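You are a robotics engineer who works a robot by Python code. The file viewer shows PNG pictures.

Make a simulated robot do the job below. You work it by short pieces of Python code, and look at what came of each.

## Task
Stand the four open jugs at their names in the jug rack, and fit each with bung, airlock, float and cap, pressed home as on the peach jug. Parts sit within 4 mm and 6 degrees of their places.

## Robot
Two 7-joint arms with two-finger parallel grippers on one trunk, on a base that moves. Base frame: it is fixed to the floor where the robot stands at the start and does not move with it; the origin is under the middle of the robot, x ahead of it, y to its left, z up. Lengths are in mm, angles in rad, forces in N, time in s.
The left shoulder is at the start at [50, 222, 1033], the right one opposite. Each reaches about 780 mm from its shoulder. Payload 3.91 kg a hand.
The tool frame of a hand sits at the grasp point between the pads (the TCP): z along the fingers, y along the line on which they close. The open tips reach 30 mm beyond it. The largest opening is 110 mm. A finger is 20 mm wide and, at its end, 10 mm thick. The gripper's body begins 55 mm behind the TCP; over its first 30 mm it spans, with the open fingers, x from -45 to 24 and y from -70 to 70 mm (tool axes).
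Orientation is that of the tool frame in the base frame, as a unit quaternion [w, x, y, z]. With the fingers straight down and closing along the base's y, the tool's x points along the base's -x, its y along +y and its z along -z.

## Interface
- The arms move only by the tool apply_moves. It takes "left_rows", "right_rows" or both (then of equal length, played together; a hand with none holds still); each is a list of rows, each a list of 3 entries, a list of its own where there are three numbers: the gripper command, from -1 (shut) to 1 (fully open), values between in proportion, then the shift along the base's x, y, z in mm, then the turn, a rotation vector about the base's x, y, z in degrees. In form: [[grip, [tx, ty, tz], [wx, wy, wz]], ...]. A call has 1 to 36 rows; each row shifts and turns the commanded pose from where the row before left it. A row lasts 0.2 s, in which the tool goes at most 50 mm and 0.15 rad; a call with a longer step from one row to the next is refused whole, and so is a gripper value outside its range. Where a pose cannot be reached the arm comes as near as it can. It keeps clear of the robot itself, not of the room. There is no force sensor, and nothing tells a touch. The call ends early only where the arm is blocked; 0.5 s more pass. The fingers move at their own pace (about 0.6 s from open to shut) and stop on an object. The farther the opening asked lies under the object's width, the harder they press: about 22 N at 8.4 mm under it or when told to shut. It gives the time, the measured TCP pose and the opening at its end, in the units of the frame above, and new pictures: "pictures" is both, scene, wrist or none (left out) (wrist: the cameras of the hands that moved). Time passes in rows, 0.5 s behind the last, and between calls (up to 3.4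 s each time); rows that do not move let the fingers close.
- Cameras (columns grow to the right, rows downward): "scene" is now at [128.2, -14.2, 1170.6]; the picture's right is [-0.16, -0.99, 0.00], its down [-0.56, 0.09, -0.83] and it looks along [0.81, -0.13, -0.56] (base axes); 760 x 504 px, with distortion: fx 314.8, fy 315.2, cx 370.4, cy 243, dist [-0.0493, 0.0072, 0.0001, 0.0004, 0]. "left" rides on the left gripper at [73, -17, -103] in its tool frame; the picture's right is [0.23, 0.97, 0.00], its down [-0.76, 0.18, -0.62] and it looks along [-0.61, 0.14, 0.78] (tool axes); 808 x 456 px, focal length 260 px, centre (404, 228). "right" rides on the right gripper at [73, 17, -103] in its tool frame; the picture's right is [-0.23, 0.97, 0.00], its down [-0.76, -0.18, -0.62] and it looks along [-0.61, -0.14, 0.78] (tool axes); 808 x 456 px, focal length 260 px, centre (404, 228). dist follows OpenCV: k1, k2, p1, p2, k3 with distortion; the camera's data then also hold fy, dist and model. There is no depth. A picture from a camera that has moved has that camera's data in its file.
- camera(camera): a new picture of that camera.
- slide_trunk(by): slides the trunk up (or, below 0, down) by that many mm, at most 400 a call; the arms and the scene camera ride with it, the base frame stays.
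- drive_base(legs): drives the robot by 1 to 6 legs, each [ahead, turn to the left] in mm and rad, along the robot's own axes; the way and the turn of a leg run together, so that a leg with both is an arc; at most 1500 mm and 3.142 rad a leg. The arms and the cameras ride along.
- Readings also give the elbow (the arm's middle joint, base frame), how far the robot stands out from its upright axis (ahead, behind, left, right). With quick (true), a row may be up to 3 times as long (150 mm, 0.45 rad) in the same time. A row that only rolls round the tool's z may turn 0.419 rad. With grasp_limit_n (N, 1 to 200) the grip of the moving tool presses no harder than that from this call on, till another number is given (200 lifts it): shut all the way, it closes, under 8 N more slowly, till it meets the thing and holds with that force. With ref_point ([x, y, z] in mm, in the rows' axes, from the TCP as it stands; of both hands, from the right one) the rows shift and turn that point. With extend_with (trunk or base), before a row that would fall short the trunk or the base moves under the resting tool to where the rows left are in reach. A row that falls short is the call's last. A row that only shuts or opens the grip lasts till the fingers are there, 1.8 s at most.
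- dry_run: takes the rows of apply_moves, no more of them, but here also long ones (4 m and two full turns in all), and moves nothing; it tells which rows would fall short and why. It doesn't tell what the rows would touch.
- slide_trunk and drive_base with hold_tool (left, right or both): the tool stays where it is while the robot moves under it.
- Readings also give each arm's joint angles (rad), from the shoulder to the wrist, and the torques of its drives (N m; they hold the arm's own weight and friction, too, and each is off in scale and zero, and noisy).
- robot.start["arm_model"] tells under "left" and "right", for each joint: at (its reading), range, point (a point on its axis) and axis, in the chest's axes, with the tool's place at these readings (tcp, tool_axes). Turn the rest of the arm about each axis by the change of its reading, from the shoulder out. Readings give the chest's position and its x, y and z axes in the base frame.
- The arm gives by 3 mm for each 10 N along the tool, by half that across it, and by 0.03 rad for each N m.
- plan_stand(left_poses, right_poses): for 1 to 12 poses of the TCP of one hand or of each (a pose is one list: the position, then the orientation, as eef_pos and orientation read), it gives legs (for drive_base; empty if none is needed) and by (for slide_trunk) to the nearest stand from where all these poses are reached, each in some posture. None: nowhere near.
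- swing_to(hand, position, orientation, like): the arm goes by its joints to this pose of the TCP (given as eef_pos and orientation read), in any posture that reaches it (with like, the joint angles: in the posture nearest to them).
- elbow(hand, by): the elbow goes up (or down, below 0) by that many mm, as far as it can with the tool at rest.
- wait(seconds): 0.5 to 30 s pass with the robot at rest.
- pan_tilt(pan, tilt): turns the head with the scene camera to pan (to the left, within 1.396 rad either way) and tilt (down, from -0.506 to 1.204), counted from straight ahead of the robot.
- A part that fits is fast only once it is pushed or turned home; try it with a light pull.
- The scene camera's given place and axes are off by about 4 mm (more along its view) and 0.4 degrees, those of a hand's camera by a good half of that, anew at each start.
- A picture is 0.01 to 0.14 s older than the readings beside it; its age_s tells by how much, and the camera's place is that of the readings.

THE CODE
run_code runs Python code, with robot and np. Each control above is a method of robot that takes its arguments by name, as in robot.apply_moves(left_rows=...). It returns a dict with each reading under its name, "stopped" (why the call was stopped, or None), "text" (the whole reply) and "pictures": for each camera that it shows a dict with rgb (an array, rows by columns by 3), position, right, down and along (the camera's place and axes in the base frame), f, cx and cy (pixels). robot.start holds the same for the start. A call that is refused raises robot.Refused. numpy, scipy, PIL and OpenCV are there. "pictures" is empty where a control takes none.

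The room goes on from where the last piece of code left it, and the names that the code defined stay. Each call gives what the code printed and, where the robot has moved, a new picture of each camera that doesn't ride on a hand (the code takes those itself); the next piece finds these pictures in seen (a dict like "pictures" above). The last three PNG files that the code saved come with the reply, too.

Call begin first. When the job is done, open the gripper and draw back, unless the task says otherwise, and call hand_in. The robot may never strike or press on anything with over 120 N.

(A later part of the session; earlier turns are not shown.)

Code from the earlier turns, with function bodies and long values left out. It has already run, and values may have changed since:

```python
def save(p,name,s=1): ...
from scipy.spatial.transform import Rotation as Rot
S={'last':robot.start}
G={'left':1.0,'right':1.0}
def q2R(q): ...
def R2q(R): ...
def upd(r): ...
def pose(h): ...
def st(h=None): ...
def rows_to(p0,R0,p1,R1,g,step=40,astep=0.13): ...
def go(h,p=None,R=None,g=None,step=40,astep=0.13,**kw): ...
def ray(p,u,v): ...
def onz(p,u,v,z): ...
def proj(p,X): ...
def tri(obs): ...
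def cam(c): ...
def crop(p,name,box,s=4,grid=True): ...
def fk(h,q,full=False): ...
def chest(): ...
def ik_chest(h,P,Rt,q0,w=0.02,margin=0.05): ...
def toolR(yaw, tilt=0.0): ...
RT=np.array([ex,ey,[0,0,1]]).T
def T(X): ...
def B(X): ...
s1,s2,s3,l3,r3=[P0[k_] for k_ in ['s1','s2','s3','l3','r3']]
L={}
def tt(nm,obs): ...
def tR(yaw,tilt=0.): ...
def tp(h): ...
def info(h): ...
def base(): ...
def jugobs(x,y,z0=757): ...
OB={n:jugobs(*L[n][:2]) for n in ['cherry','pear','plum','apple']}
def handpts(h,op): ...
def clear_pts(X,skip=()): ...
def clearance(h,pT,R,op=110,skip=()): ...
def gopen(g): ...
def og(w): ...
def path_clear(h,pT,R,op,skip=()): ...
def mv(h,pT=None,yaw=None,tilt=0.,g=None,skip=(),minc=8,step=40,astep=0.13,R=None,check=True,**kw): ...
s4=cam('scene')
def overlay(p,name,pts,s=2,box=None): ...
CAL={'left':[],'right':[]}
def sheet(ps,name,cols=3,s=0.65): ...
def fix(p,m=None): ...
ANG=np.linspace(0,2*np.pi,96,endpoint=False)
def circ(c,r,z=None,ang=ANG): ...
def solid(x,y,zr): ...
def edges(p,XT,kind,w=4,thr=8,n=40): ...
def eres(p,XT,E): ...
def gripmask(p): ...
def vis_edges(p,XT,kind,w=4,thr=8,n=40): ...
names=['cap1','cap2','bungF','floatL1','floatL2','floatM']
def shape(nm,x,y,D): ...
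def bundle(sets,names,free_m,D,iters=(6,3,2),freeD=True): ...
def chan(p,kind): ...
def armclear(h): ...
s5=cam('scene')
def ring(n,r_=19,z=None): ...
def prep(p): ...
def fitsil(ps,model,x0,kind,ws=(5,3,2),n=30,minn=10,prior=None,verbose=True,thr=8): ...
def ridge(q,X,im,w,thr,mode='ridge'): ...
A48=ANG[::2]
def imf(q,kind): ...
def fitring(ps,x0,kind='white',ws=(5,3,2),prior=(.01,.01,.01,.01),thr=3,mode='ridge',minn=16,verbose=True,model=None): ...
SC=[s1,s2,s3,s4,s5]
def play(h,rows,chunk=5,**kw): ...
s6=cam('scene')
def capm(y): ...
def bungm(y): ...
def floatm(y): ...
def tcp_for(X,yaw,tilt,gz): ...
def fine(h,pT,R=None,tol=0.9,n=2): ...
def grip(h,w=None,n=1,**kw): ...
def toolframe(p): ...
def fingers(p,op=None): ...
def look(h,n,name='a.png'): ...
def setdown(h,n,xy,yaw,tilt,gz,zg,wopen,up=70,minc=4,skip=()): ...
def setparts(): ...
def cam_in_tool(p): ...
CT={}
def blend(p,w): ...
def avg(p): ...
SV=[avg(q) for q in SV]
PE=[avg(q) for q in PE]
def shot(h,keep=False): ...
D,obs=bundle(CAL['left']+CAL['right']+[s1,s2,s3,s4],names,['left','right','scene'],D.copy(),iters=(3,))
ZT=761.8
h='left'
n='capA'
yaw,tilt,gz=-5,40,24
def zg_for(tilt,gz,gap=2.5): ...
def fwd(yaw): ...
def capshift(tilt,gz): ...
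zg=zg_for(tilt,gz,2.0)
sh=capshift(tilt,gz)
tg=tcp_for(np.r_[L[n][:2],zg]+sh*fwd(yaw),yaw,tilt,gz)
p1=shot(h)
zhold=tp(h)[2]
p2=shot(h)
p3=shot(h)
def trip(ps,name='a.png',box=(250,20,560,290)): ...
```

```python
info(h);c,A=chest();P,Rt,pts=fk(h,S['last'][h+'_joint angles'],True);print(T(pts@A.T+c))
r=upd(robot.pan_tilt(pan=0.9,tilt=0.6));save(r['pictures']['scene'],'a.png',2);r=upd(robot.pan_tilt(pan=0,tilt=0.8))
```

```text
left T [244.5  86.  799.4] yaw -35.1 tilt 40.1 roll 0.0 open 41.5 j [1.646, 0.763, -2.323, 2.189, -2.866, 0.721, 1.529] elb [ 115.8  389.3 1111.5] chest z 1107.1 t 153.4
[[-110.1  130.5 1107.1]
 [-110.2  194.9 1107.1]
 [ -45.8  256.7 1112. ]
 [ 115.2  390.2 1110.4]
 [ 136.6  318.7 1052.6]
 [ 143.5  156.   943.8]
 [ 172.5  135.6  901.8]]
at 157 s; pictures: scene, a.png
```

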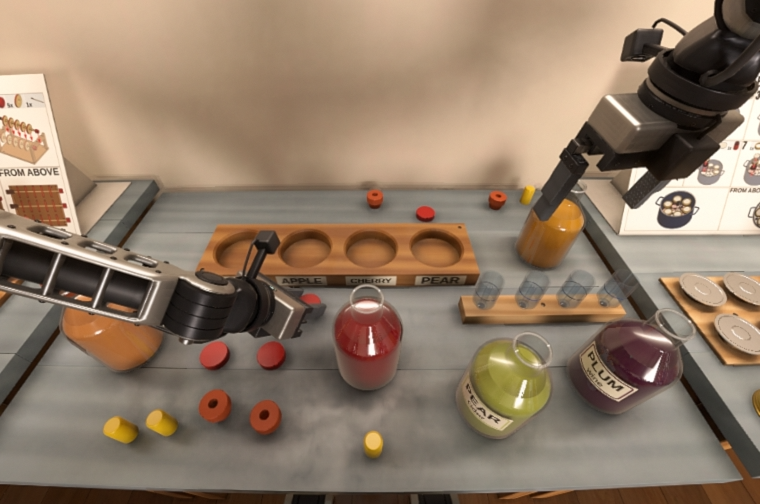

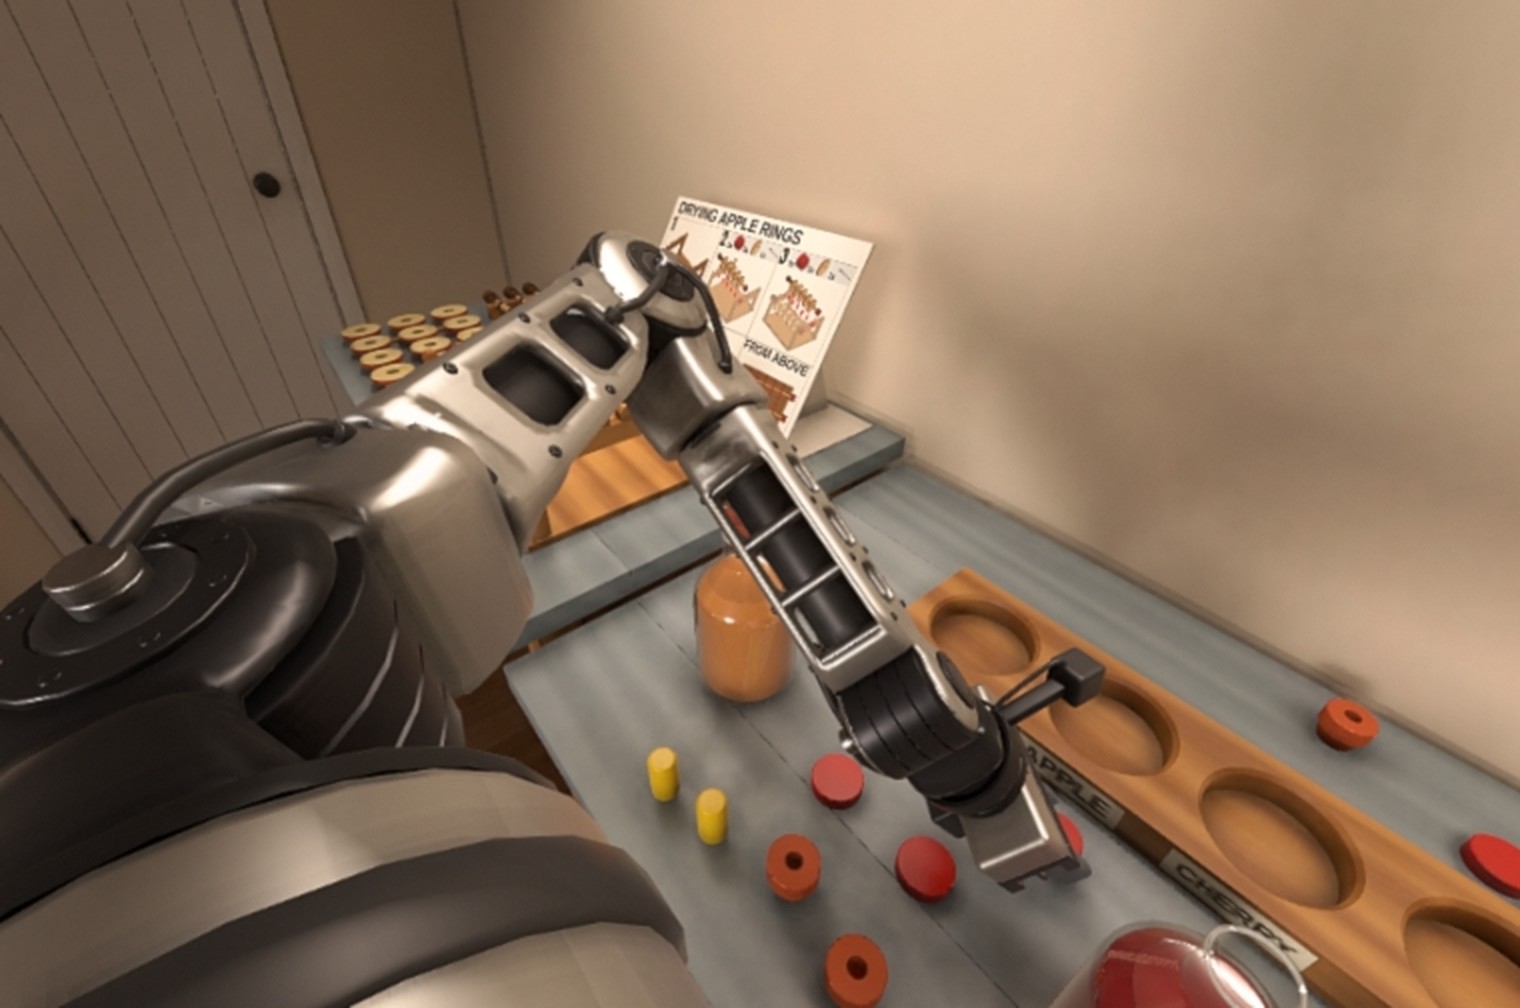

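```python
def arm_pts(h,q,dz=0):
    c,A=chest();P,Rt,pts=fk(h,q,True);return T(pts@A.T+c)+[0,0,dz]
def arm_c(pts):
    d1=clear_pts(np.linspace(pts[1],pts[3],12));d2=clear_pts(np.linspace(pts[4],pts[5],12));d3=clear_pts(np.linspace(pts[3],pts[4],4))
    return min((round(d1[0]-55),d1[1]),(round(d2[0]-45),d2[1]),(round(d3[0]-55),d3[1]))
def armclear(h): return arm_c(arm_pts(h,S['last'][h+'_joint angles']))
def predict(h,wps,dz=0,q=None):
    q=np.array(S['last'][h+'_joint angles']) if q is None else q;p0,R0=pose(h);c,A=chest();c=c+[0,0,dz];out=[]
    for pT,R in wps:
        p1=B(pT);rv=(R*R0.inv()).as_rotvec();n=int(max(1,np.ceil(np.linalg.norm(p1-p0)/30),np.ceil(np.linalg.norm(rv)/.15)));best=(999,'');em=0
        for s in np.arange(1,n+1)/n:
            q,e1,e2=ik_chest(h,A.T@(p0+s*(p1-p0)-c),A.T@(Rot.from_rotvec(rv*s)*R0).as_matrix(),q,margin=0.0)
            best=min(best,arm_c(arm_pts(h,q,dz)));em=max(em,e1)
        out.append((best,round(em,1),q.round(2).tolist(),arm_pts(h,q,dz)[3].round().tolist()));p0,R0=p1,R
    return out
tg=tcp_for([257,76,zg],-35,tilt,gz)
print(armclear(h),predict(h,[(tg,tR(-35,tilt))]),predict(h,[(tg,tR(-35,tilt))],dz=50))
p0,R0=pose(h);d=B(tg+[0,0,.3])-p0
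upd(robot.apply_moves(left_rows=[[G[h],(d/2).tolist(),[0,0,0]]]*2));print(tp(h)-tg,armclear(h))
grip(h,58);mv(h,tg+[0,0,70],-35,tilt,step=20,minc=0);L[n][:2]=np.array([257,76])-sh*fwd(-35)[:2]
p=look(h,n);info(h);setparts();print(armclear(h))
```

```text
(-5, 'peach') [((-9, 'peach'), np.float64(0.0), [1.61, 0.77, -2.3, 2.17, -2.86, 0.73, 1.51], [115.0, 391.0, 1103.0])] [((6, 'peach'), np.float64(0.0), [1.09, 0.86, -1.84, 2.05, -2.86, 0.76, 1.14], [71.0, 409.0, 1056.0])]
[ 0.2  0.5 -0. ] (-10, 'peach')
capA seen [255.9  76.9] shift [ 1.2 -0.7]
left T [245.2  82.2 863.5] yaw -35.1 tilt 40.1 roll 0.0 open 57.7 j [1.698, 0.89, -2.1, 2.307, -2.519, 0.82, 1.223] elb [  89.9  416.4 1116.6] chest z 1101.1 t 159.7
(21, 'peach')
at 160 s; pictures: scene, a.png
```

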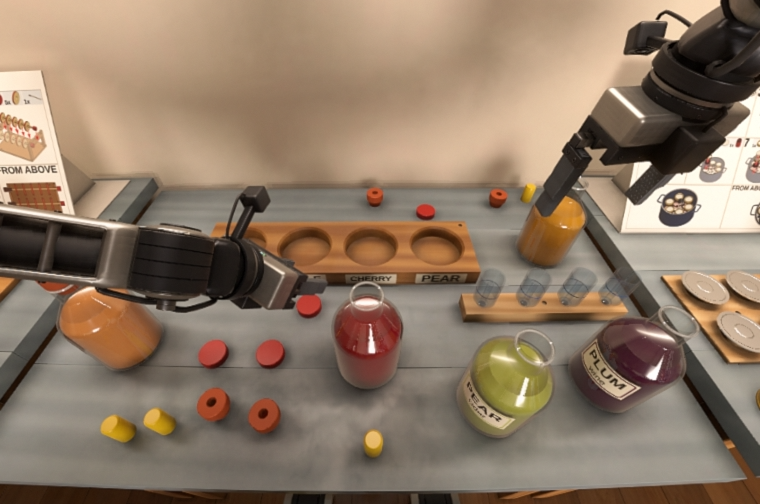

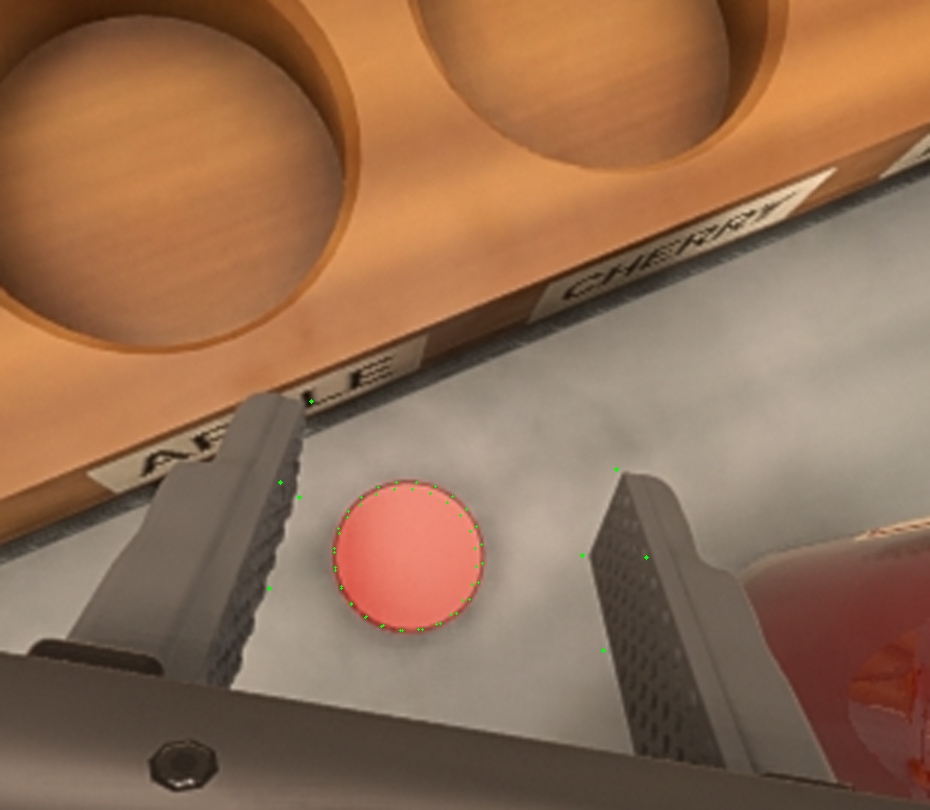

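```python
def mv(h,pT=None,yaw=None,tilt=0.,g=None,skip=(),minc=8,step=40,astep=0.13,R=None,check=True,amin=15,**kw):
    p0,R0=pose(h)
    if pT is None: pT=T(p0)
    pT=np.array(pT,float)
    if R is None: R=R0 if yaw is None else tR(yaw,tilt)
    gg=G[h] if g is None else g
    c=path_clear(h,pT,R,max(S['last'][h+'_opening'],gopen(gg)),skip)
    if c[0]<minc: raise Exception('too close %s'%(c,))
    a=predict(h,[(pT,R)])[0]
    if a[0][0]<min(amin,armclear(h)[0]): raise Exception('arm would be near %s'%(a,))
    rows=rows_to(p0,R0,B(pT),R,gg,step,astep)
    if check:
        tx=robot.dry_run(**{h+'_rows':rows[:36]})['text']
        if 'every row' not in tx: raise Exception(tx)
    G[h]=gg
    r=play(h,rows,**kw)
    e=tp(h)-pT
    if np.linalg.norm(e)>4.5: print('pos err',e)
    return r
mv(h,(260,110,950),-25,30);mv(h,(300,200,1090),0,10);upd(robot.elbow(hand=h,by=80));info(h)
s7=cam('scene');pl_=shot('left')
pm=lambda y:solid(y[0],y[1],[(y[2],20.7),(y[2]-11.5,20.7)])
for q in(s4,s5,s6,s7): fitsil([q],pm,[186,354,1018.5],'red',prior=(.01,.01,10))
crop(s6,'a.png',(0,200,180,390),4);crop(s7,'b.png',(0,200,180,390),4)
```

```text
left T [ 300.5  200.5 1090.9] yaw 0.3 tilt 10.2 roll 0.1 open 57.7 j [2.651, 0.592, -2.512, 1.703, -0.864, 1.236, 0.637] elb [  25.8  350.1 1316.1] chest z 1102.3 t 164.2
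[185.92, 353.77, 1018.5] views 1 n 33 med 0.16
[186.22, 353.84, 1018.5] views 1 n 33 med 0.26
[185.47, 353.61, 1018.5] views 1 n 20 med 0.16
[185.31, 353.47, 1018.5] views 1 n 20 med 0.2
at 164 s; pictures: scene, a.png, b.png
```

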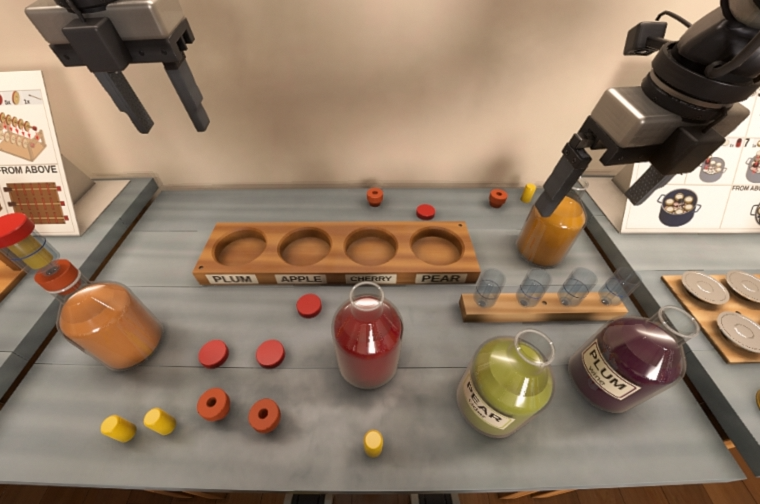

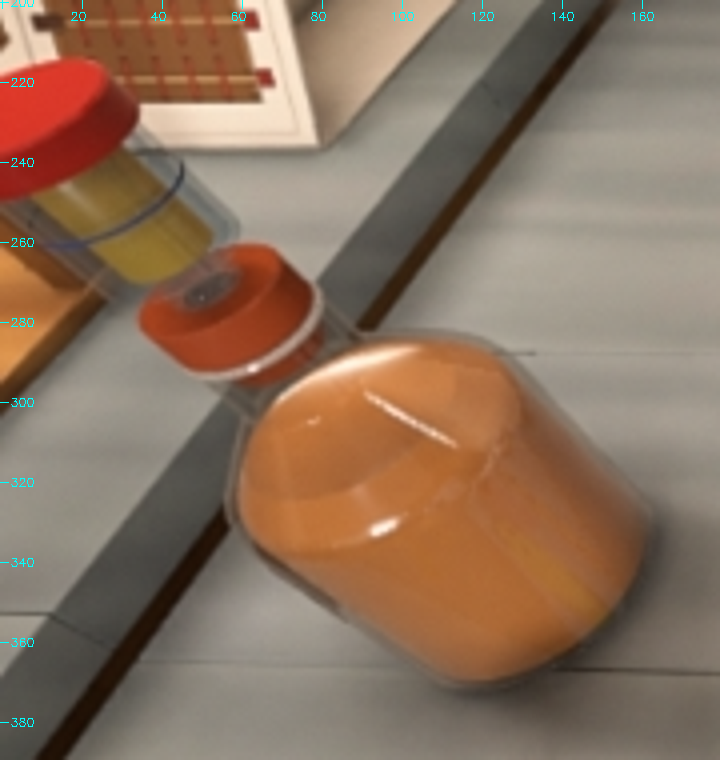

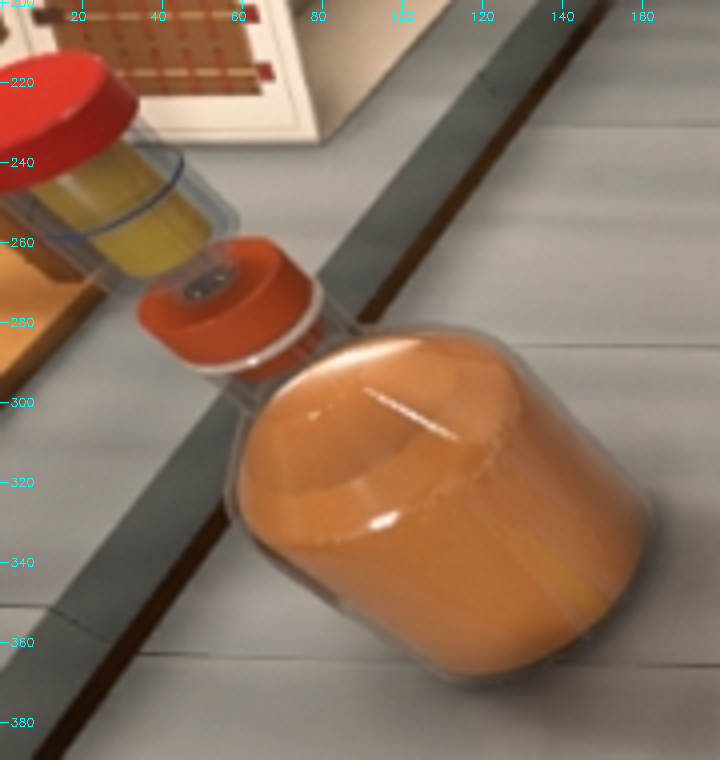

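```python
mv('left',(310,420,1090),0,10);info('left')
h='right'
for n,yaw,tilt,gz,zg in [('capB',5,30,24,zg_for(30,24,2)),('bungB',8,42,20,784)]:
    tg=tcp_for(np.r_[L[n][:2],zg],yaw,tilt,gz);R=tR(yaw,tilt)
    print(n,clearance(h,tg,R,62,skip=('table',n)))
    pre=[([380,-170,1000],tR(5,25)),(tg+[0,0,70],R),(tg,R),(tg+[0,0,100],R)]
    for o in predict(h,pre): print('  ',o)
    for xy,yw in [((257,145),0),((257,145),45),((257,215),0),((257,215),30),((257,215),50)]:
        t2=tcp_for([*xy,zg],yw,tilt,gz);R2=tR(yw,tilt)
        for dz in(0,70):
            o=predict(h,[(np.array([330,60,980]),R),(t2+[0,0,120],R2),(t2,R2)],dz=dz)
            print('  ',xy,yw,dz,clearance(h,t2,R2,58,skip=('table',))[0].round(),o[-1])
```

```text
left T [ 309.5  421.  1090. ] yaw 0.1 tilt 9.6 roll 0.1 open 57.7 j [2.412, 1.094, -2.19, 1.351, -1.285, 1.628, 0.175] elb [   2.1  452.4 1206.9] chest z 1103.0 t 166.3
capB (np.float64(23.912159321677223), 'rack')
   ((200, 'pear'), np.float64(0.0), [2.12, 0.56, -2.09, 1.68, -1.5, 1.07, 0.99], [119.0, -394.0, 1230.0])
   ((145, 'plum'), np.float64(0.0), [1.72, 0.3, -2.14, 1.12, -1.62, 0.78, 0.86], [178.0, -322.0, 1134.0])
   ((114, 'plum'), np.float64(0.0), [1.57, 0.25, -2.18, 1.01, -1.68, 0.67, 0.89], [183.0, -307.0, 1092.0])
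   ((125, 'apple'), np.float64(0.0), [1.77, 0.32, -2.12, 1.15, -1.59, 0.83, 0.84], [175.0, -327.0, 1150.0])
   (257, 145) 0 0 8.0 ((43, 'cherry'), np.float64(0.0), [1.52, -0.4, -2.03, 1.28, -2.04, 1.25, 1.88], [157.0, -117.0, 1079.0])
   (257, 145) 0 70 8.0 ((41, 'cherry'), np.float64(0.0), [1.25, -0.4, -2.03, 1.11, -2.27, 1.23, 1.82], [141.0, -117.0, 1079.0])
   (257, 145) 45 0 14.0 ((21, 'cherry'), np.float64(0.0), [1.69, -0.23, -2.19, 1.5, -2.01, 0.68, 1.3], [176.0, -167.0, 1125.0])
   (257, 145) 45 70 14.0 ((22, 'cherry'), np.float64(0.0), [1.47, -0.25, -2.24, 1.35, -2.17, 0.66, 1.31], [173.0, -161.0, 1133.0])
   (257, 215) 0 0 21.0 ((-23, 'cherry'), np.float64(31.0), [1.06, -0.4, -1.57, 1.14, -2.6, 1.48, 1.56], [123.0, -115.0, 973.0])
   (257, 215) 0 70 21.0 ((0, 'cherry'), np.float64(35.7), [0.88, -0.4, -1.57, 1.02, -2.78, 1.36, 1.52], [96.0, -115.0, 1003.0])
   (257, 215) 30 0 20.0 ((24, 'cherry'), np.float64(0.0), [1.34, -0.4, -1.86, 1.14, -2.2, 1.09, 1.25], [149.0, -116.0, 1036.0])
   (257, 215) 30 70 20.0 ((3, 'cherry'), np.float64(0.0), [0.93, -0.4, -1.6, 0.95, -2.63, 1.12, 1.03], [104.0, -115.0, 1013.0])
   (257, 215) 50 0 11.0 ((48, 'cherry'), np.float64(0.0), [1.59, -0.4, -2.13, 1.2, -1.82, 0.69, 0.99], [158.0, -118.0, 1098.0])
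   (257, 215) 50 70 11.0 ((45, 'cherry'), np.float64(0.0), [1.32, -0.4, -2.11, 1.02, -2.02, 0.69, 0.92], [147.0, -118.0, 1095.0])
bungB (np.float64(13.905846698201271), 'rack')
   ((200, 'pear'), np.float64(0.0), [2.12, 0.56, -2.09, 1.68, -1.5, 1.07, 0.99], [119.0, -394.0, 1230.0])
   ((120, 'pear'), np.float64(0.0), [1.62, -0.02, -2.14, 0.82, -1.78, 0.67, 1.01], [188.0, -228.0, 1106.0])
   ((79, 'pear'), np.float64(0.0), [1.45, -0.09, -2.17, 0.63, -1.81, 0.57, 0.99], [182.0, -207.0, 1055.0])
   ((96, 'pear'), np.float64(0.0), [1.68, 0.0, -2.11, 0.86, -1.75, 0.71, 0.99], [188.0, -234.0, 1124.0])
   (257, 145) 0 0 8.0 ((24, 'cherry'), np.float64(0.0), [1.42, -0.4, -2.02, 1.34, -2.35, 1.41, 2.0], [153.0, -117.0, 1055.0])
   (257, 145) 0 70 8.0 ((26, 'cherry'), np.float64(0.0), [1.17, -0.4, -2.04, 1.16, -2.56, 1.36, 1.95], [132.0, -117.0, 1059.0])
   (257, 145) 45 0 2.0 ((-9, 'cherry'), np.float64(0.0), [1.64, -0.16, -2.19, 1.63, -2.51, 0.73, 1.66], [182.0, -186.0, 1110.0])
   (257, 145) 45 70 2.0 ((-9, 'cherry'), np.float64(0.0), [1.43, -0.18, -2.25, 1.47, -2.67, 0.7, 1.68], [176.0, -181.0, 1118.0])
   (257, 215) 0 0 21.0 ((-34, 'cherry'), np.float64(30.7), [1.0, -0.4, -1.61, 1.2, -2.86, 1.53, 1.62], [113.0, -115.0, 957.0])
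   (257, 215) 0 70 21.0 ((4, 'cherry'), np.float64(36.4), [0.94, -0.4, -1.75, 1.07, -2.86, 1.37, 1.7], [103.0, -116.0, 1012.0])
   (257, 215) 30 0 18.0 ((25, 'cherry'), np.float64(0.0), [1.44, -0.4, -2.03, 1.29, -2.4, 1.01, 1.61], [154.0, -117.0, 1059.0])
   (257, 215) 30 70 18.0 ((25, 'cherry'), np.float64(0.0), [1.17, -0.4, -2.03, 1.1, -2.61, 0.96, 1.54], [133.0, -117.0, 1061.0])
   (257, 215) 50 0 9.0 ((24, 'cherry'), np.float64(0.0), [1.6, -0.35, -2.18, 1.36, -2.33, 0.62, 1.46], [165.0, -133.0, 1099.0])
   (257, 215) 50 70 9.0 ((27, 'cherry'), np.float64(0.0), [1.38, -0.38, -2.25, 1.18, -2.48, 0.57, 1.47], [154.0, -126.0, 1109.0])
at 166 s; pictures: scene
```

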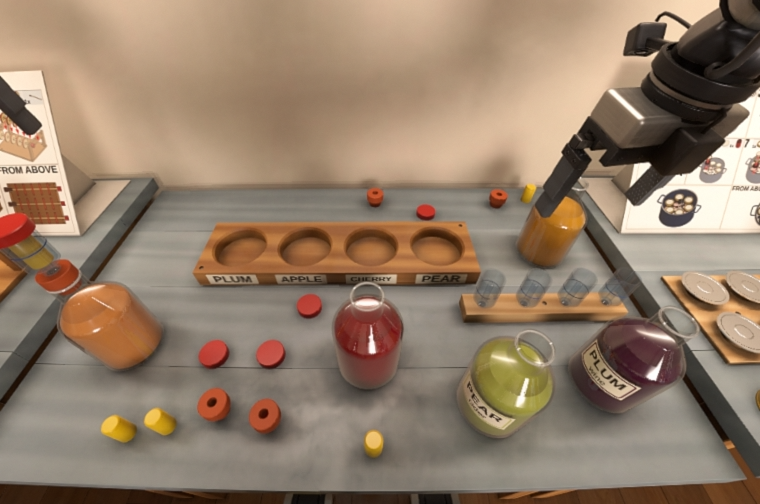

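```python
pv=SV+[p]+[CAL['left'][i] for i in(6,7,8,9)]+[CAL['right'][i] for i in(6,9,10)]+[PE[0],PE[3],s4,s6,s7]
PK={}
for k_ in['pk1','pk2','pk3','pk4']:
    print(k_,end=' ');PK[k_]=fitring(pv,[L[k_][0]-2,L[k_][1],796,50],'grey',mode='abs',ws=(4,2,1.5),thr=3)
x=PK['pk1']
q=fix(SV[0]);overlay(q,'a.png',[circ(PK[k_],PK[k_][3])[::4] for k_ in PK]+[circ(PK[k_],47,769)[::4] for k_ in PK],3,(290,50,760,280))
q=fix(s1);J=L['cherry']
prof=[(763,42),(770,44),(865,44),(900,19),(926,19)]
overlay(q,'b.png',[circ(J,r_,z)[::4] for z,r_ in prof],8,(315,185,385,295))
q=fix(CAL['left'][2]);overlay(q,'c.png',[circ(J,r_,z)[::4] for z,r_ in prof],4,(510,110,808,400))
```

```text
pk1 [368.53, 221.58, 794.32, 48.96] views 9 n 300 med 0.4
pk2 [370.81, 96.83, 796.7, 51.74] views 10 n 349 med 0.23
pk3 [369.84, -27.59, 793.6, 49.42] views 11 n 315 med 0.47
pk4 [371.89, -153.53, 792.67, 48.33] views 9 n 363 med 0.43
at 166 s; pictures: a.png, b.png, c.png
```

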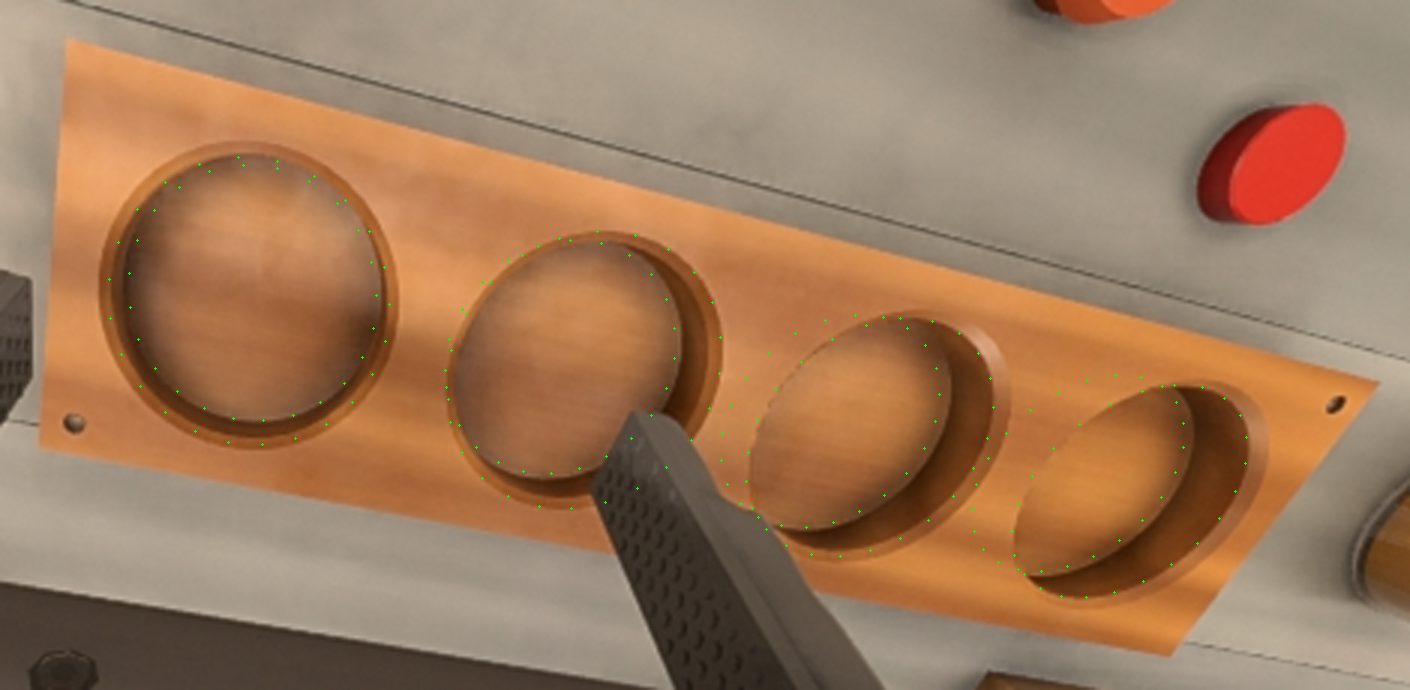

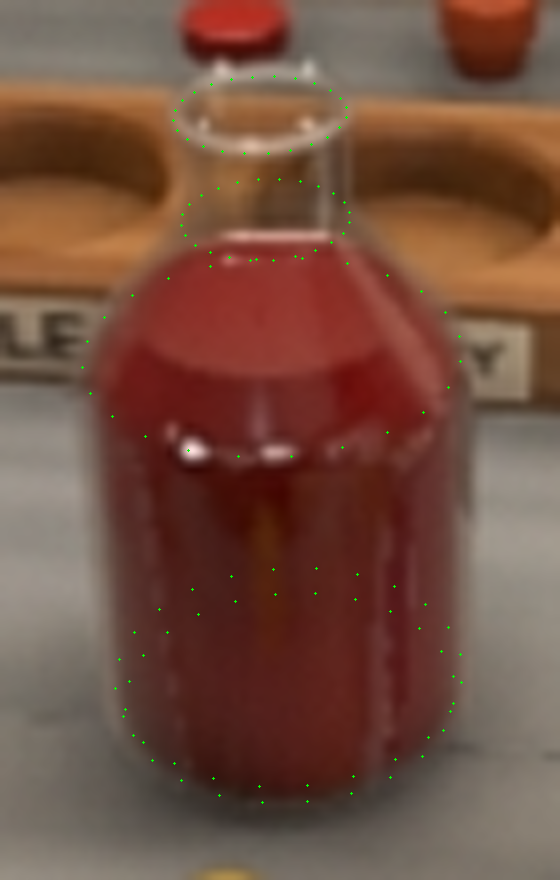

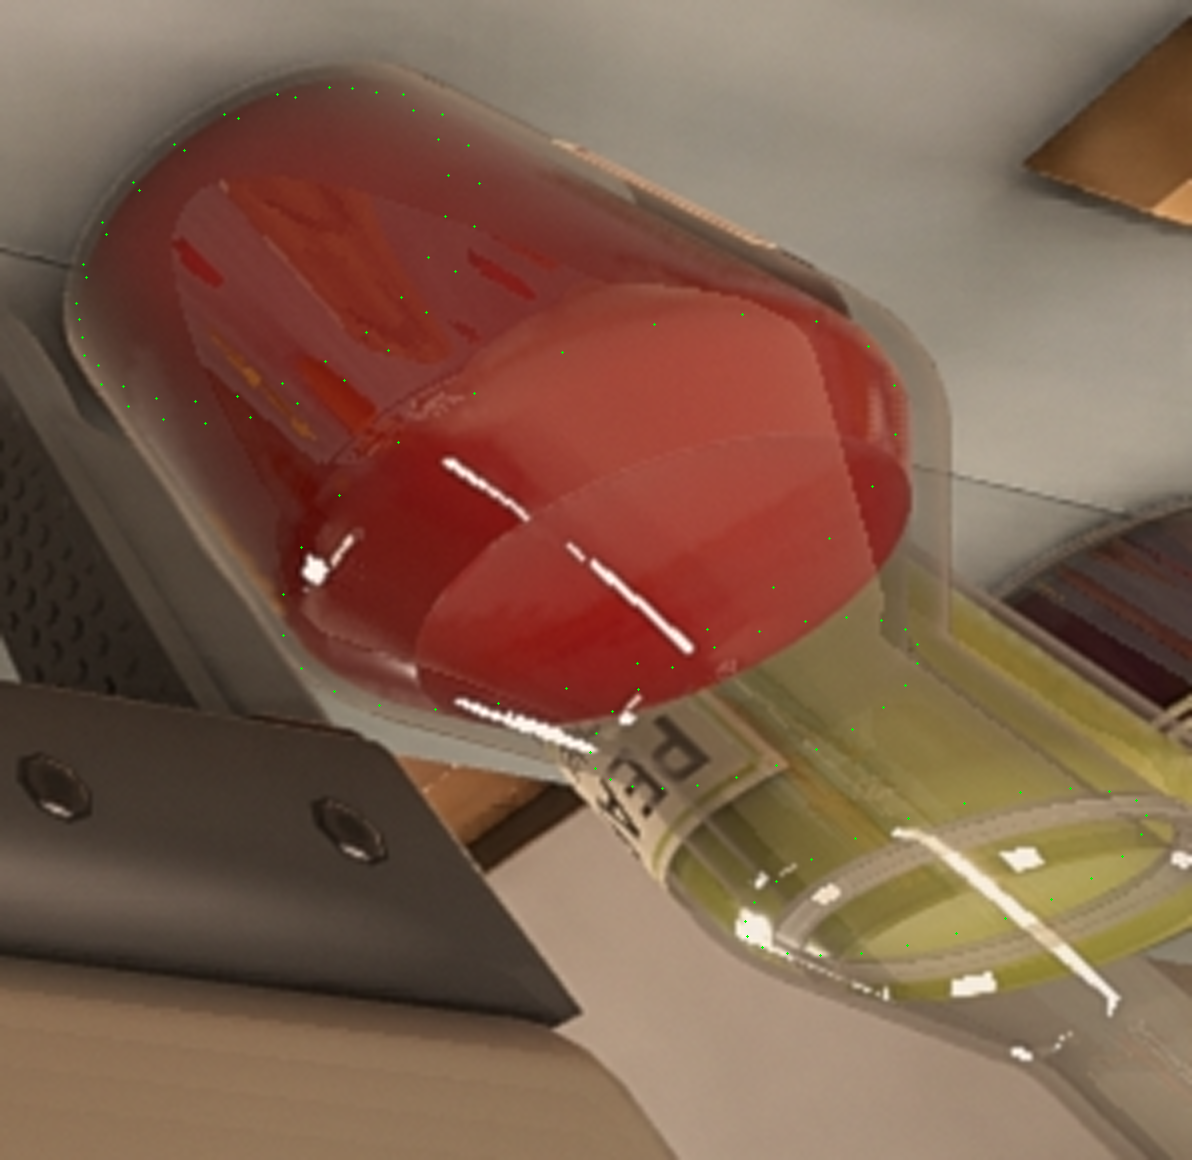

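```python
for k_,y_ in zip(['pk1','pk2','pk3','pk4'],[221.8,96.8,-28.2,-153.2]):
    print(k_,end=' ');PK[k_]=fitring(pv,[370.8,y_,796.7,51.8],'grey',mode='abs',ws=(2,1.5,1.5),thr=2,prior=(.01,.01,30,30))
for k_ in PK:
    print(k_,'floor',end=' ');fitring([SV[0],p,CAL['left'][9],CAL['right'][10]],[*PK[k_][:2],770,48.5],'grey',mode='abs',ws=(3,2,1.5),thr=4,prior=(1,1,.01,.01),minn=8)
h='right';RV=[]
for p_,y_,t_ in [((330,-330,1040),0,0),((420,-290,1030),40,0),((440,-330,1030),20,0)]:
    mv(h,p_,y_,t_,minc=20);RV.append(shot(h));info(h)
sheet(RV,'a.png',2,1)
```

```text
pk1 [370.48, 222.11, 796.71, 51.85] views 10 n 339 med 0.27
pk2 [370.83, 96.8, 796.7, 51.79] views 10 n 346 med 0.25
pk3 [371.58, -28.19, 796.7, 51.81] views 12 n 405 med 0.35
pk4 [371.85, -153.52, 796.7, 51.8] views 9 n 364 med 0.38
pk1 floor [370.52, 222.22, 770.22, 48.65] views 4 n 96 med 0.2
pk2 floor [370.73, 96.68, 771.27, 48.03] views 4 n 114 med 0.34
pk3 floor [371.31, -28.08, 771.78, 47.98] views 4 n 82 med 0.3
pk4 floor [371.82, -152.66, 771.67, 48.15] views 3 n 72 med 0.28
right T [ 327.6 -327.3 1038.4] yaw -0.1 tilt -0.0 roll -0.3 open 110.2 j [2.208, 0.824, -2.119, 1.464, -1.148, 1.564, 0.525] elb [  70.7 -457.3 1221.1] chest z 1103.0 t 167.3
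right T [ 421.  -291.4 1032.4] yaw 40.1 tilt 0.2 roll 0.0 open 110.2 j [1.977, 0.485, -2.014, 0.902, -1.14, 1.606, -0.354] elb [ 146.4 -374.1 1204.1] chest z 1103.4 t 169.4
right T [ 439.3 -329.6 1030.6] yaw 19.8 tilt 0.2 roll 0.2 open 110.2 j [1.927, 0.436, -2.039, 0.66, -1.134, 1.639, -0.182] elb [ 152.6 -357.6 1191.7] chest z 1103.4 t 170.5
at 170 s; pictures: scene, a.png
```

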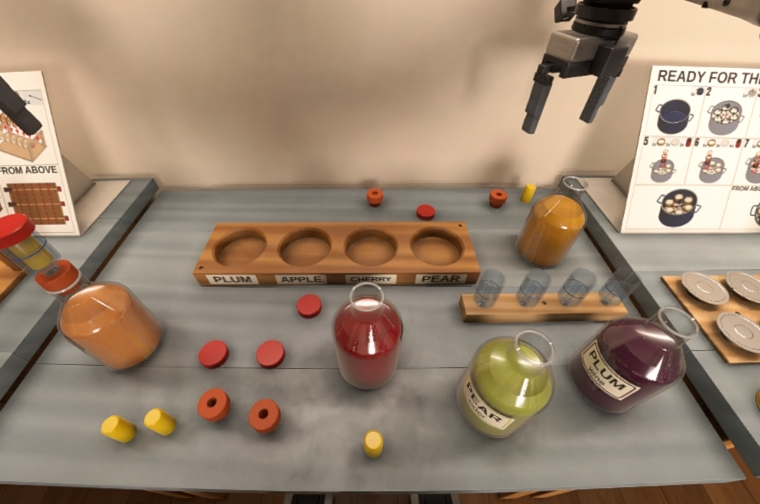

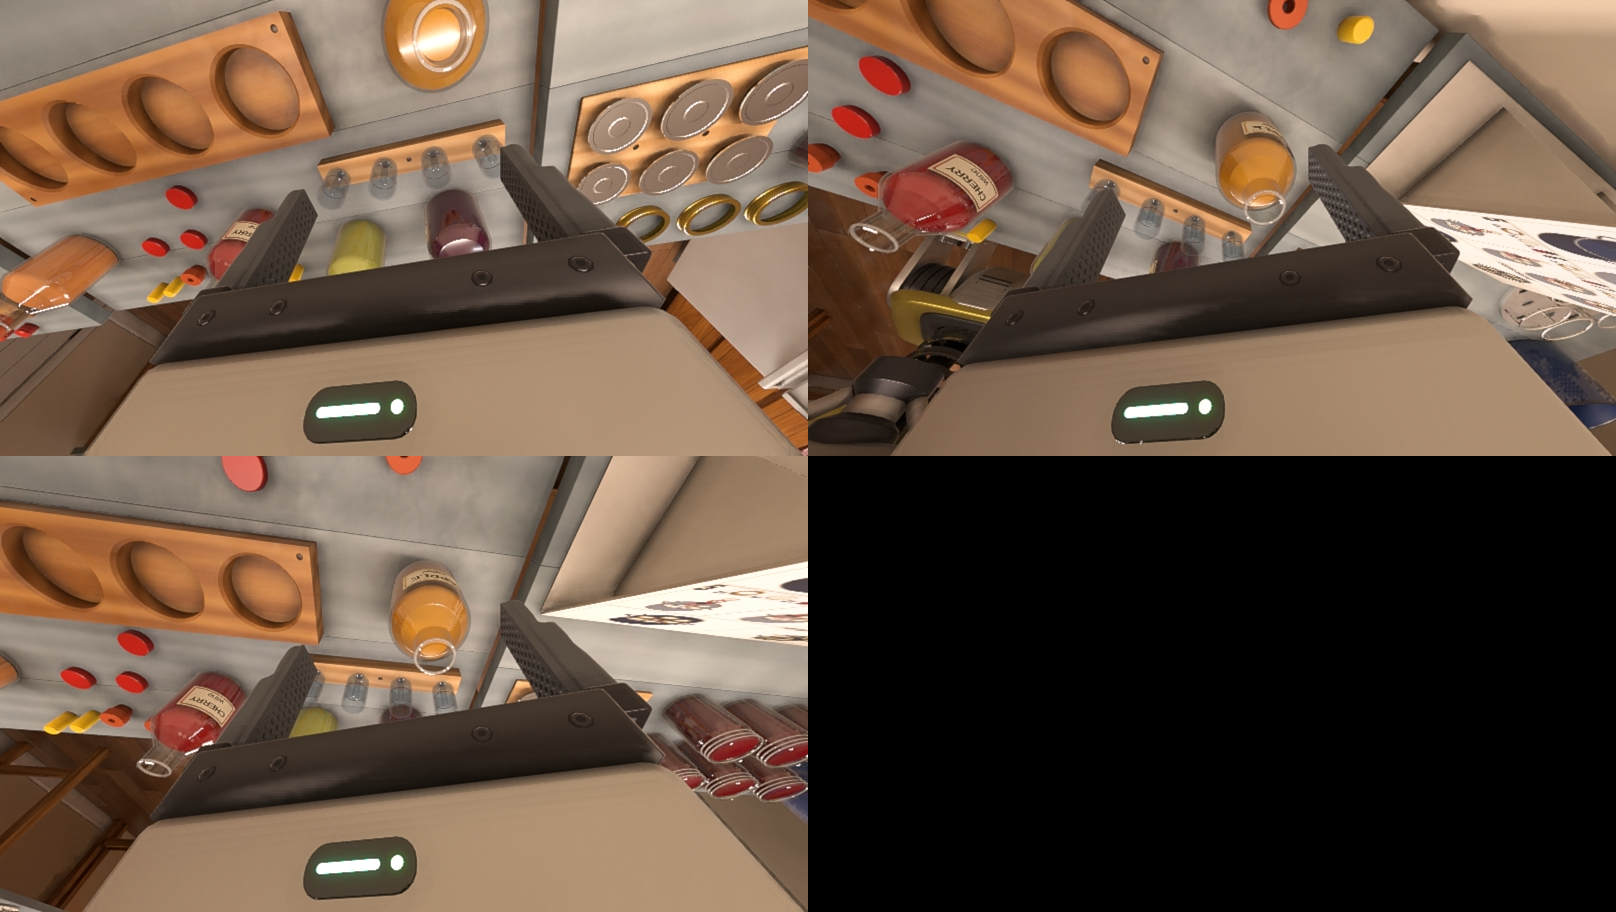

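```python
crop(RV[2],'b.png',(380,90,480,230),5,False)
PK={k_:np.array(v) for k_,v in dict(pk1=(370.4,222.0),pk2=(370.85,96.9),pk3=(371.35,-28.15),pk4=(371.8,-153.2)).items()}
print(T(onz(fix(RV[2]),542,155,790)),T(onz(fix(s7),622,231,790)),T(onz(fix(s7),78,234,790)))
OB['posterR']=[(x,y,25,1090) for x in(420,470,520,570) for y in(-575,-620,-670,-720)]
OB['posterL']=[(x,y,25,1090) for x in(420,470,520,570) for y in(580,620,670,720)]
CARRY={'left':None,'right':None}
_hp=handpts
def handpts(h,op):
    P=_hp(h,op);return P if CARRY[h] is None else np.vstack([P,CARRY[h]])
def jugpts(zt): return np.vstack([circ((0,0),r_,z,ANG[::8]) for z,r_ in[(zt,46.5),(zt-40,46.5),(zt-75,46.5),(zt-105,46.5),(zt-140,20)]])
for n in['cherry','pear','plum','apple']:
    print(n,end=' ');x=fitring(SC+[s7]+RV+CAL['left']+CAL['right'],[*L[n][:2],926.5,18.3]);L[n]=x[:3]
upd(robot.slide_trunk(by=60))
ZR=927.0
def rim(h,n,z,name='a.png',p=None):
    p=shot(h) if p is None else p
    x=fitring([p],[*L[n][:2],z,18.3],ws=(6,3,2),prior=(.01,.01,30,.5),verbose=False,minn=10);print(n,'rim',x.round(1),'shift',x[:2]-L[n][:2]);L[n][:2]=x[:2]
    if name: overlay(fix(p),name,[circ(x,x[3])[::4]]+fingers(p),3,(250,20,560,290))
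    return p
n='apple';yaw=-30
mv(h,[*L[n][:2],1010],yaw,0,g=og(66));mv(h,[*L[n][:2],975],yaw,0);info(h);p=rim(h,n,ZR)
```

```text
[ 393.6 -530.6  790. ] [ 411.3 -543.3  790. ] [411.6 581.4 790. ]
cherry [164.52, -23.56, 927.27, 18.41] views 12 n 484 med 0.25
pear [100.33, -193.47, 926.94, 18.19] views 9 n 398 med 0.26
plum [125.95, -365.0, 927.06, 18.37] views 7 n 295 med 0.15
apple [384.91, -367.94, 927.25, 18.43] views 10 n 360 med 0.24
right T [ 383.5 -370.2  972.4] yaw -29.6 tilt 0.0 roll -0.3 open 66.6 j [1.881, 0.757, -2.147, 1.189, -1.216, 1.332, 0.841] elb [ 110.1 -441.3 1222. ] chest z 1164.6 t 174.6
apple rim [ 384.2 -367.   927.    18.7] shift [-0.7  0.9]
at 175 s; pictures: scene, b.png, a.png
```

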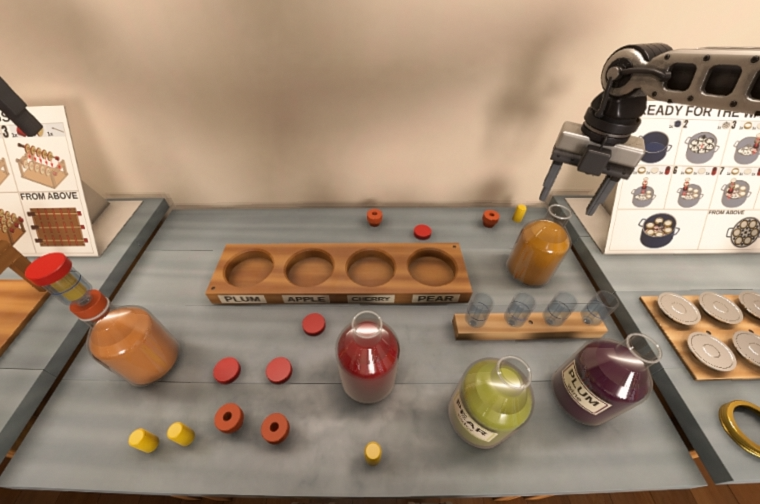

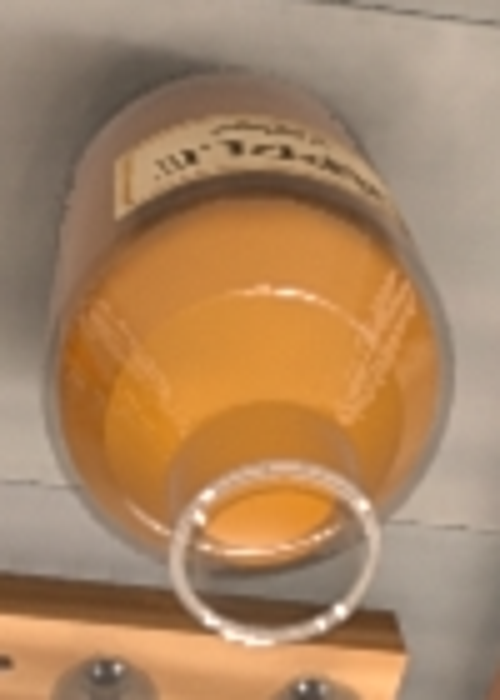

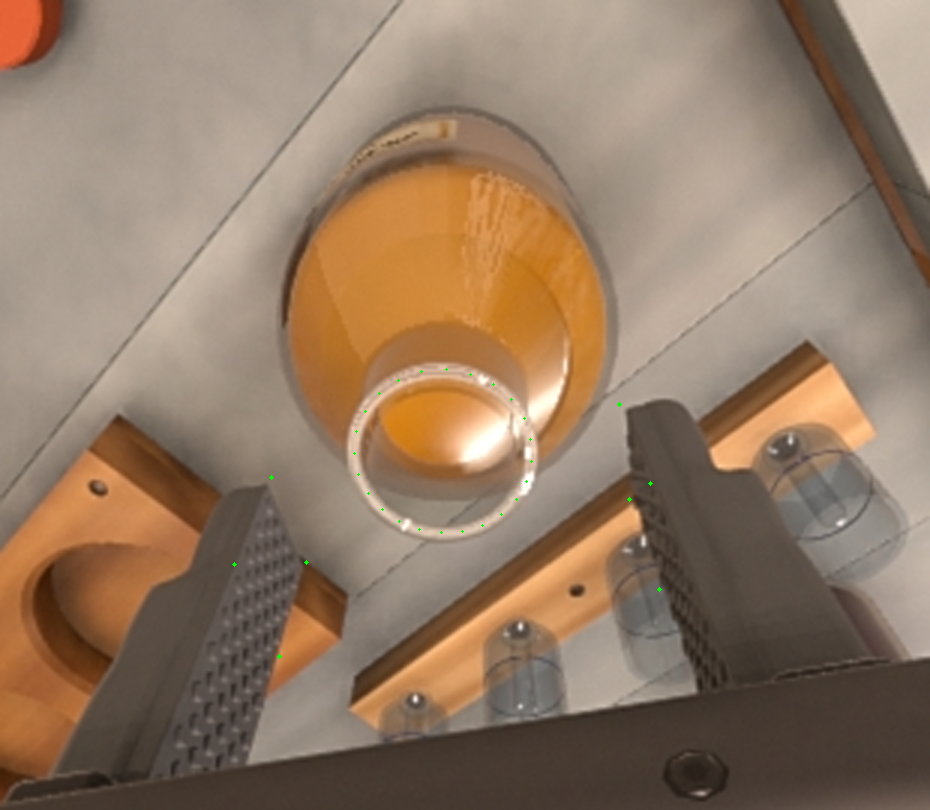

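```python
L[n][:2]=(L[n][:2]+np.array([384.9,-367.9]))/2
def rim_in_hand(p,z0=7.5):
    P,M=toolframe(p)
    mod=lambda y:P+circ((y[0],y[1]),18.35,y[2],A48)@M.T
    return fitring([p],[0,0,z0],ws=(6,3,2),prior=(.01,.01,.01),verbose=False,minn=10,model=mod)
def jug_grab(h,n,yaw):
    tg=np.r_[L[n][:2],935.]
    mv(h,tg+[0,0,6],yaw,0,step=15,skip=(n,));mv(h,tg,yaw,0,skip=(n,));print('err',fine(h,tg,tR(yaw,0)))
    p1=shot(h);print('open',grip(h,n=2));p2=shot(h);z0=tp(h)[2]
    OB.pop(n);CARRY[h]=jugpts(935-ZT)
    upd(robot.apply_moves(**{h+'_rows':[[-1,[0,0,4],[0,0,0]]]*5}));upd(robot.wait(seconds=1));p3=shot(h);info(h)
    print('rose',tp(h)[2]-z0,'rim in hand',[rim_in_hand(q).round(1) for q in(p1,p2,p3)]);trip([p1,p2,p3]);return p3
p3=jug_grab(h,n,yaw)
```

```text
err [ 0.6  0.6 -0.6]
open 39.2
right T [ 385.6 -367.3  954.2] yaw -29.6 tilt 0.3 roll 0.2 open 39.2 j [1.843, 0.75, -2.143, 1.19, -1.241, 1.3, 0.855] elb [ 116.2 -442.1 1216.5] chest z 1164.7 t 182.2
rose 19.700000000000045 rim in hand [array([1.9, 1.5, 5.5]), array([3.6, 0.8, 2.8]), array([3.3, 0.7, 3.5])]
at 182 s; pictures: scene, a.png
```

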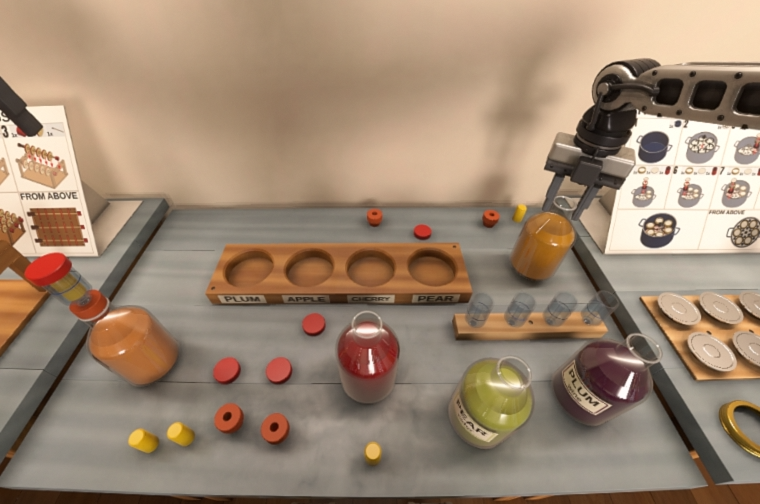

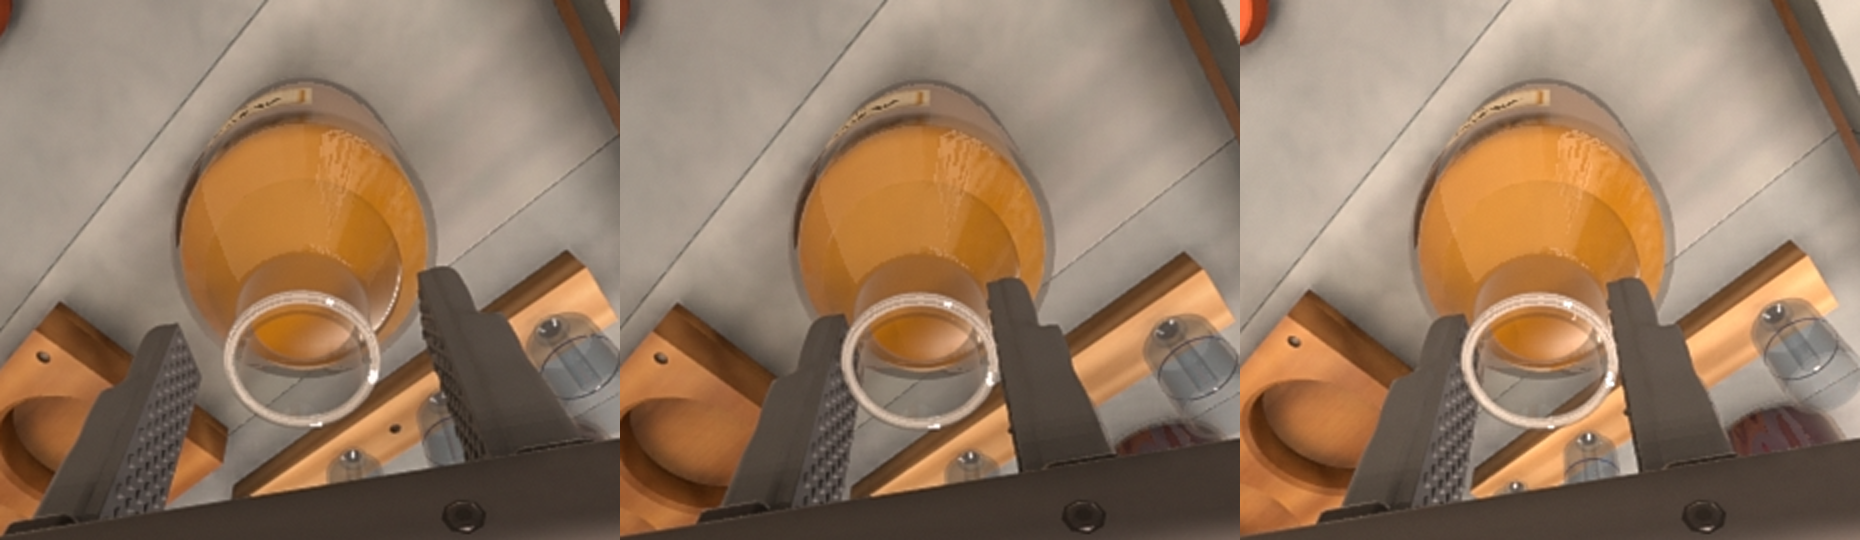

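```python
def glide(h,pT,yaw=None,tilt=0.,vmax=22,wmax=0.1,skip=(),minc=8,amin=15):
    p0,R0=pose(h);pT=np.array(pT,float);R=R0 if yaw is None else tR(yaw,tilt)
    c=path_clear(h,pT,R,S['last'][h+'_opening'],skip)
    if c[0]<minc: raise Exception('too close %s'%(c,))
    a=predict(h,[(pT,R)])[0]
    if a[0][0]<min(amin,armclear(h)[0]): raise Exception('arm would be near %s'%(a,))
    d=B(pT)-p0;rv=(R*R0.inv()).as_rotvec()
    n=int(np.clip(np.ceil(1.57*max(np.linalg.norm(d)/vmax,np.linalg.norm(rv)/wmax)),2,36))
    s=np.diff((1-np.cos(np.pi*np.arange(n+1)/n))/2)
    rows=[[G[h],(d*k_).tolist(),np.degrees(rv*k_).tolist()] for k_ in s]
    tx=robot.dry_run(**{h+'_rows':rows})['text']
    if 'every row' not in tx: raise Exception(tx)
    r=upd(robot.apply_moves(**{h+'_rows':rows}))
    if r.get('stopped'): raise Exception('stopped')
    e=tp(h)-pT
    if np.linalg.norm(e)>4.5: print('pos err',e)
    return r
def rel(h,d,n=1,rv=(0,0,0),**kw):
    r=upd(robot.apply_moves(**{h+'_rows':[[G[h],(RT@np.array(d,float)/n).tolist(),(RT@np.array(rv,float)/n).tolist()]]*n},**kw));return tp(h)
TS=np.array([245,-107.])
glide(h,[*L[n][:2],1050],yaw,skip=('table',))
glide(h,[*TS,1050],60);info(h)
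glide(h,[*TS,945],60,skip=('table',),minc=4);print(fine(h,[*TS,945],tR(60,0)));info(h)
pa=shot(h);trip([p3,pa])
```

```text
right T [ 246.1 -106.8 1050.7] yaw 59.9 tilt -0.2 roll -0.2 open 38.8 j [2.028, 0.483, -1.864, 1.819, -1.19, 1.414, 0.201] elb [ 135.1 -370.5 1279.3] chest z 1163.6 t 189.1
[ 0.   0.7 -0.4]
right T [ 245.  -106.3  944.6] yaw 60.2 tilt 0.1 roll 0.0 open 38.8 j [1.843, 0.456, -1.997, 1.857, -1.414, 1.218, 0.269] elb [ 156.4 -361.9 1228.9] chest z 1164.6 t 192.2
at 192 s; pictures: scene, a.png
```

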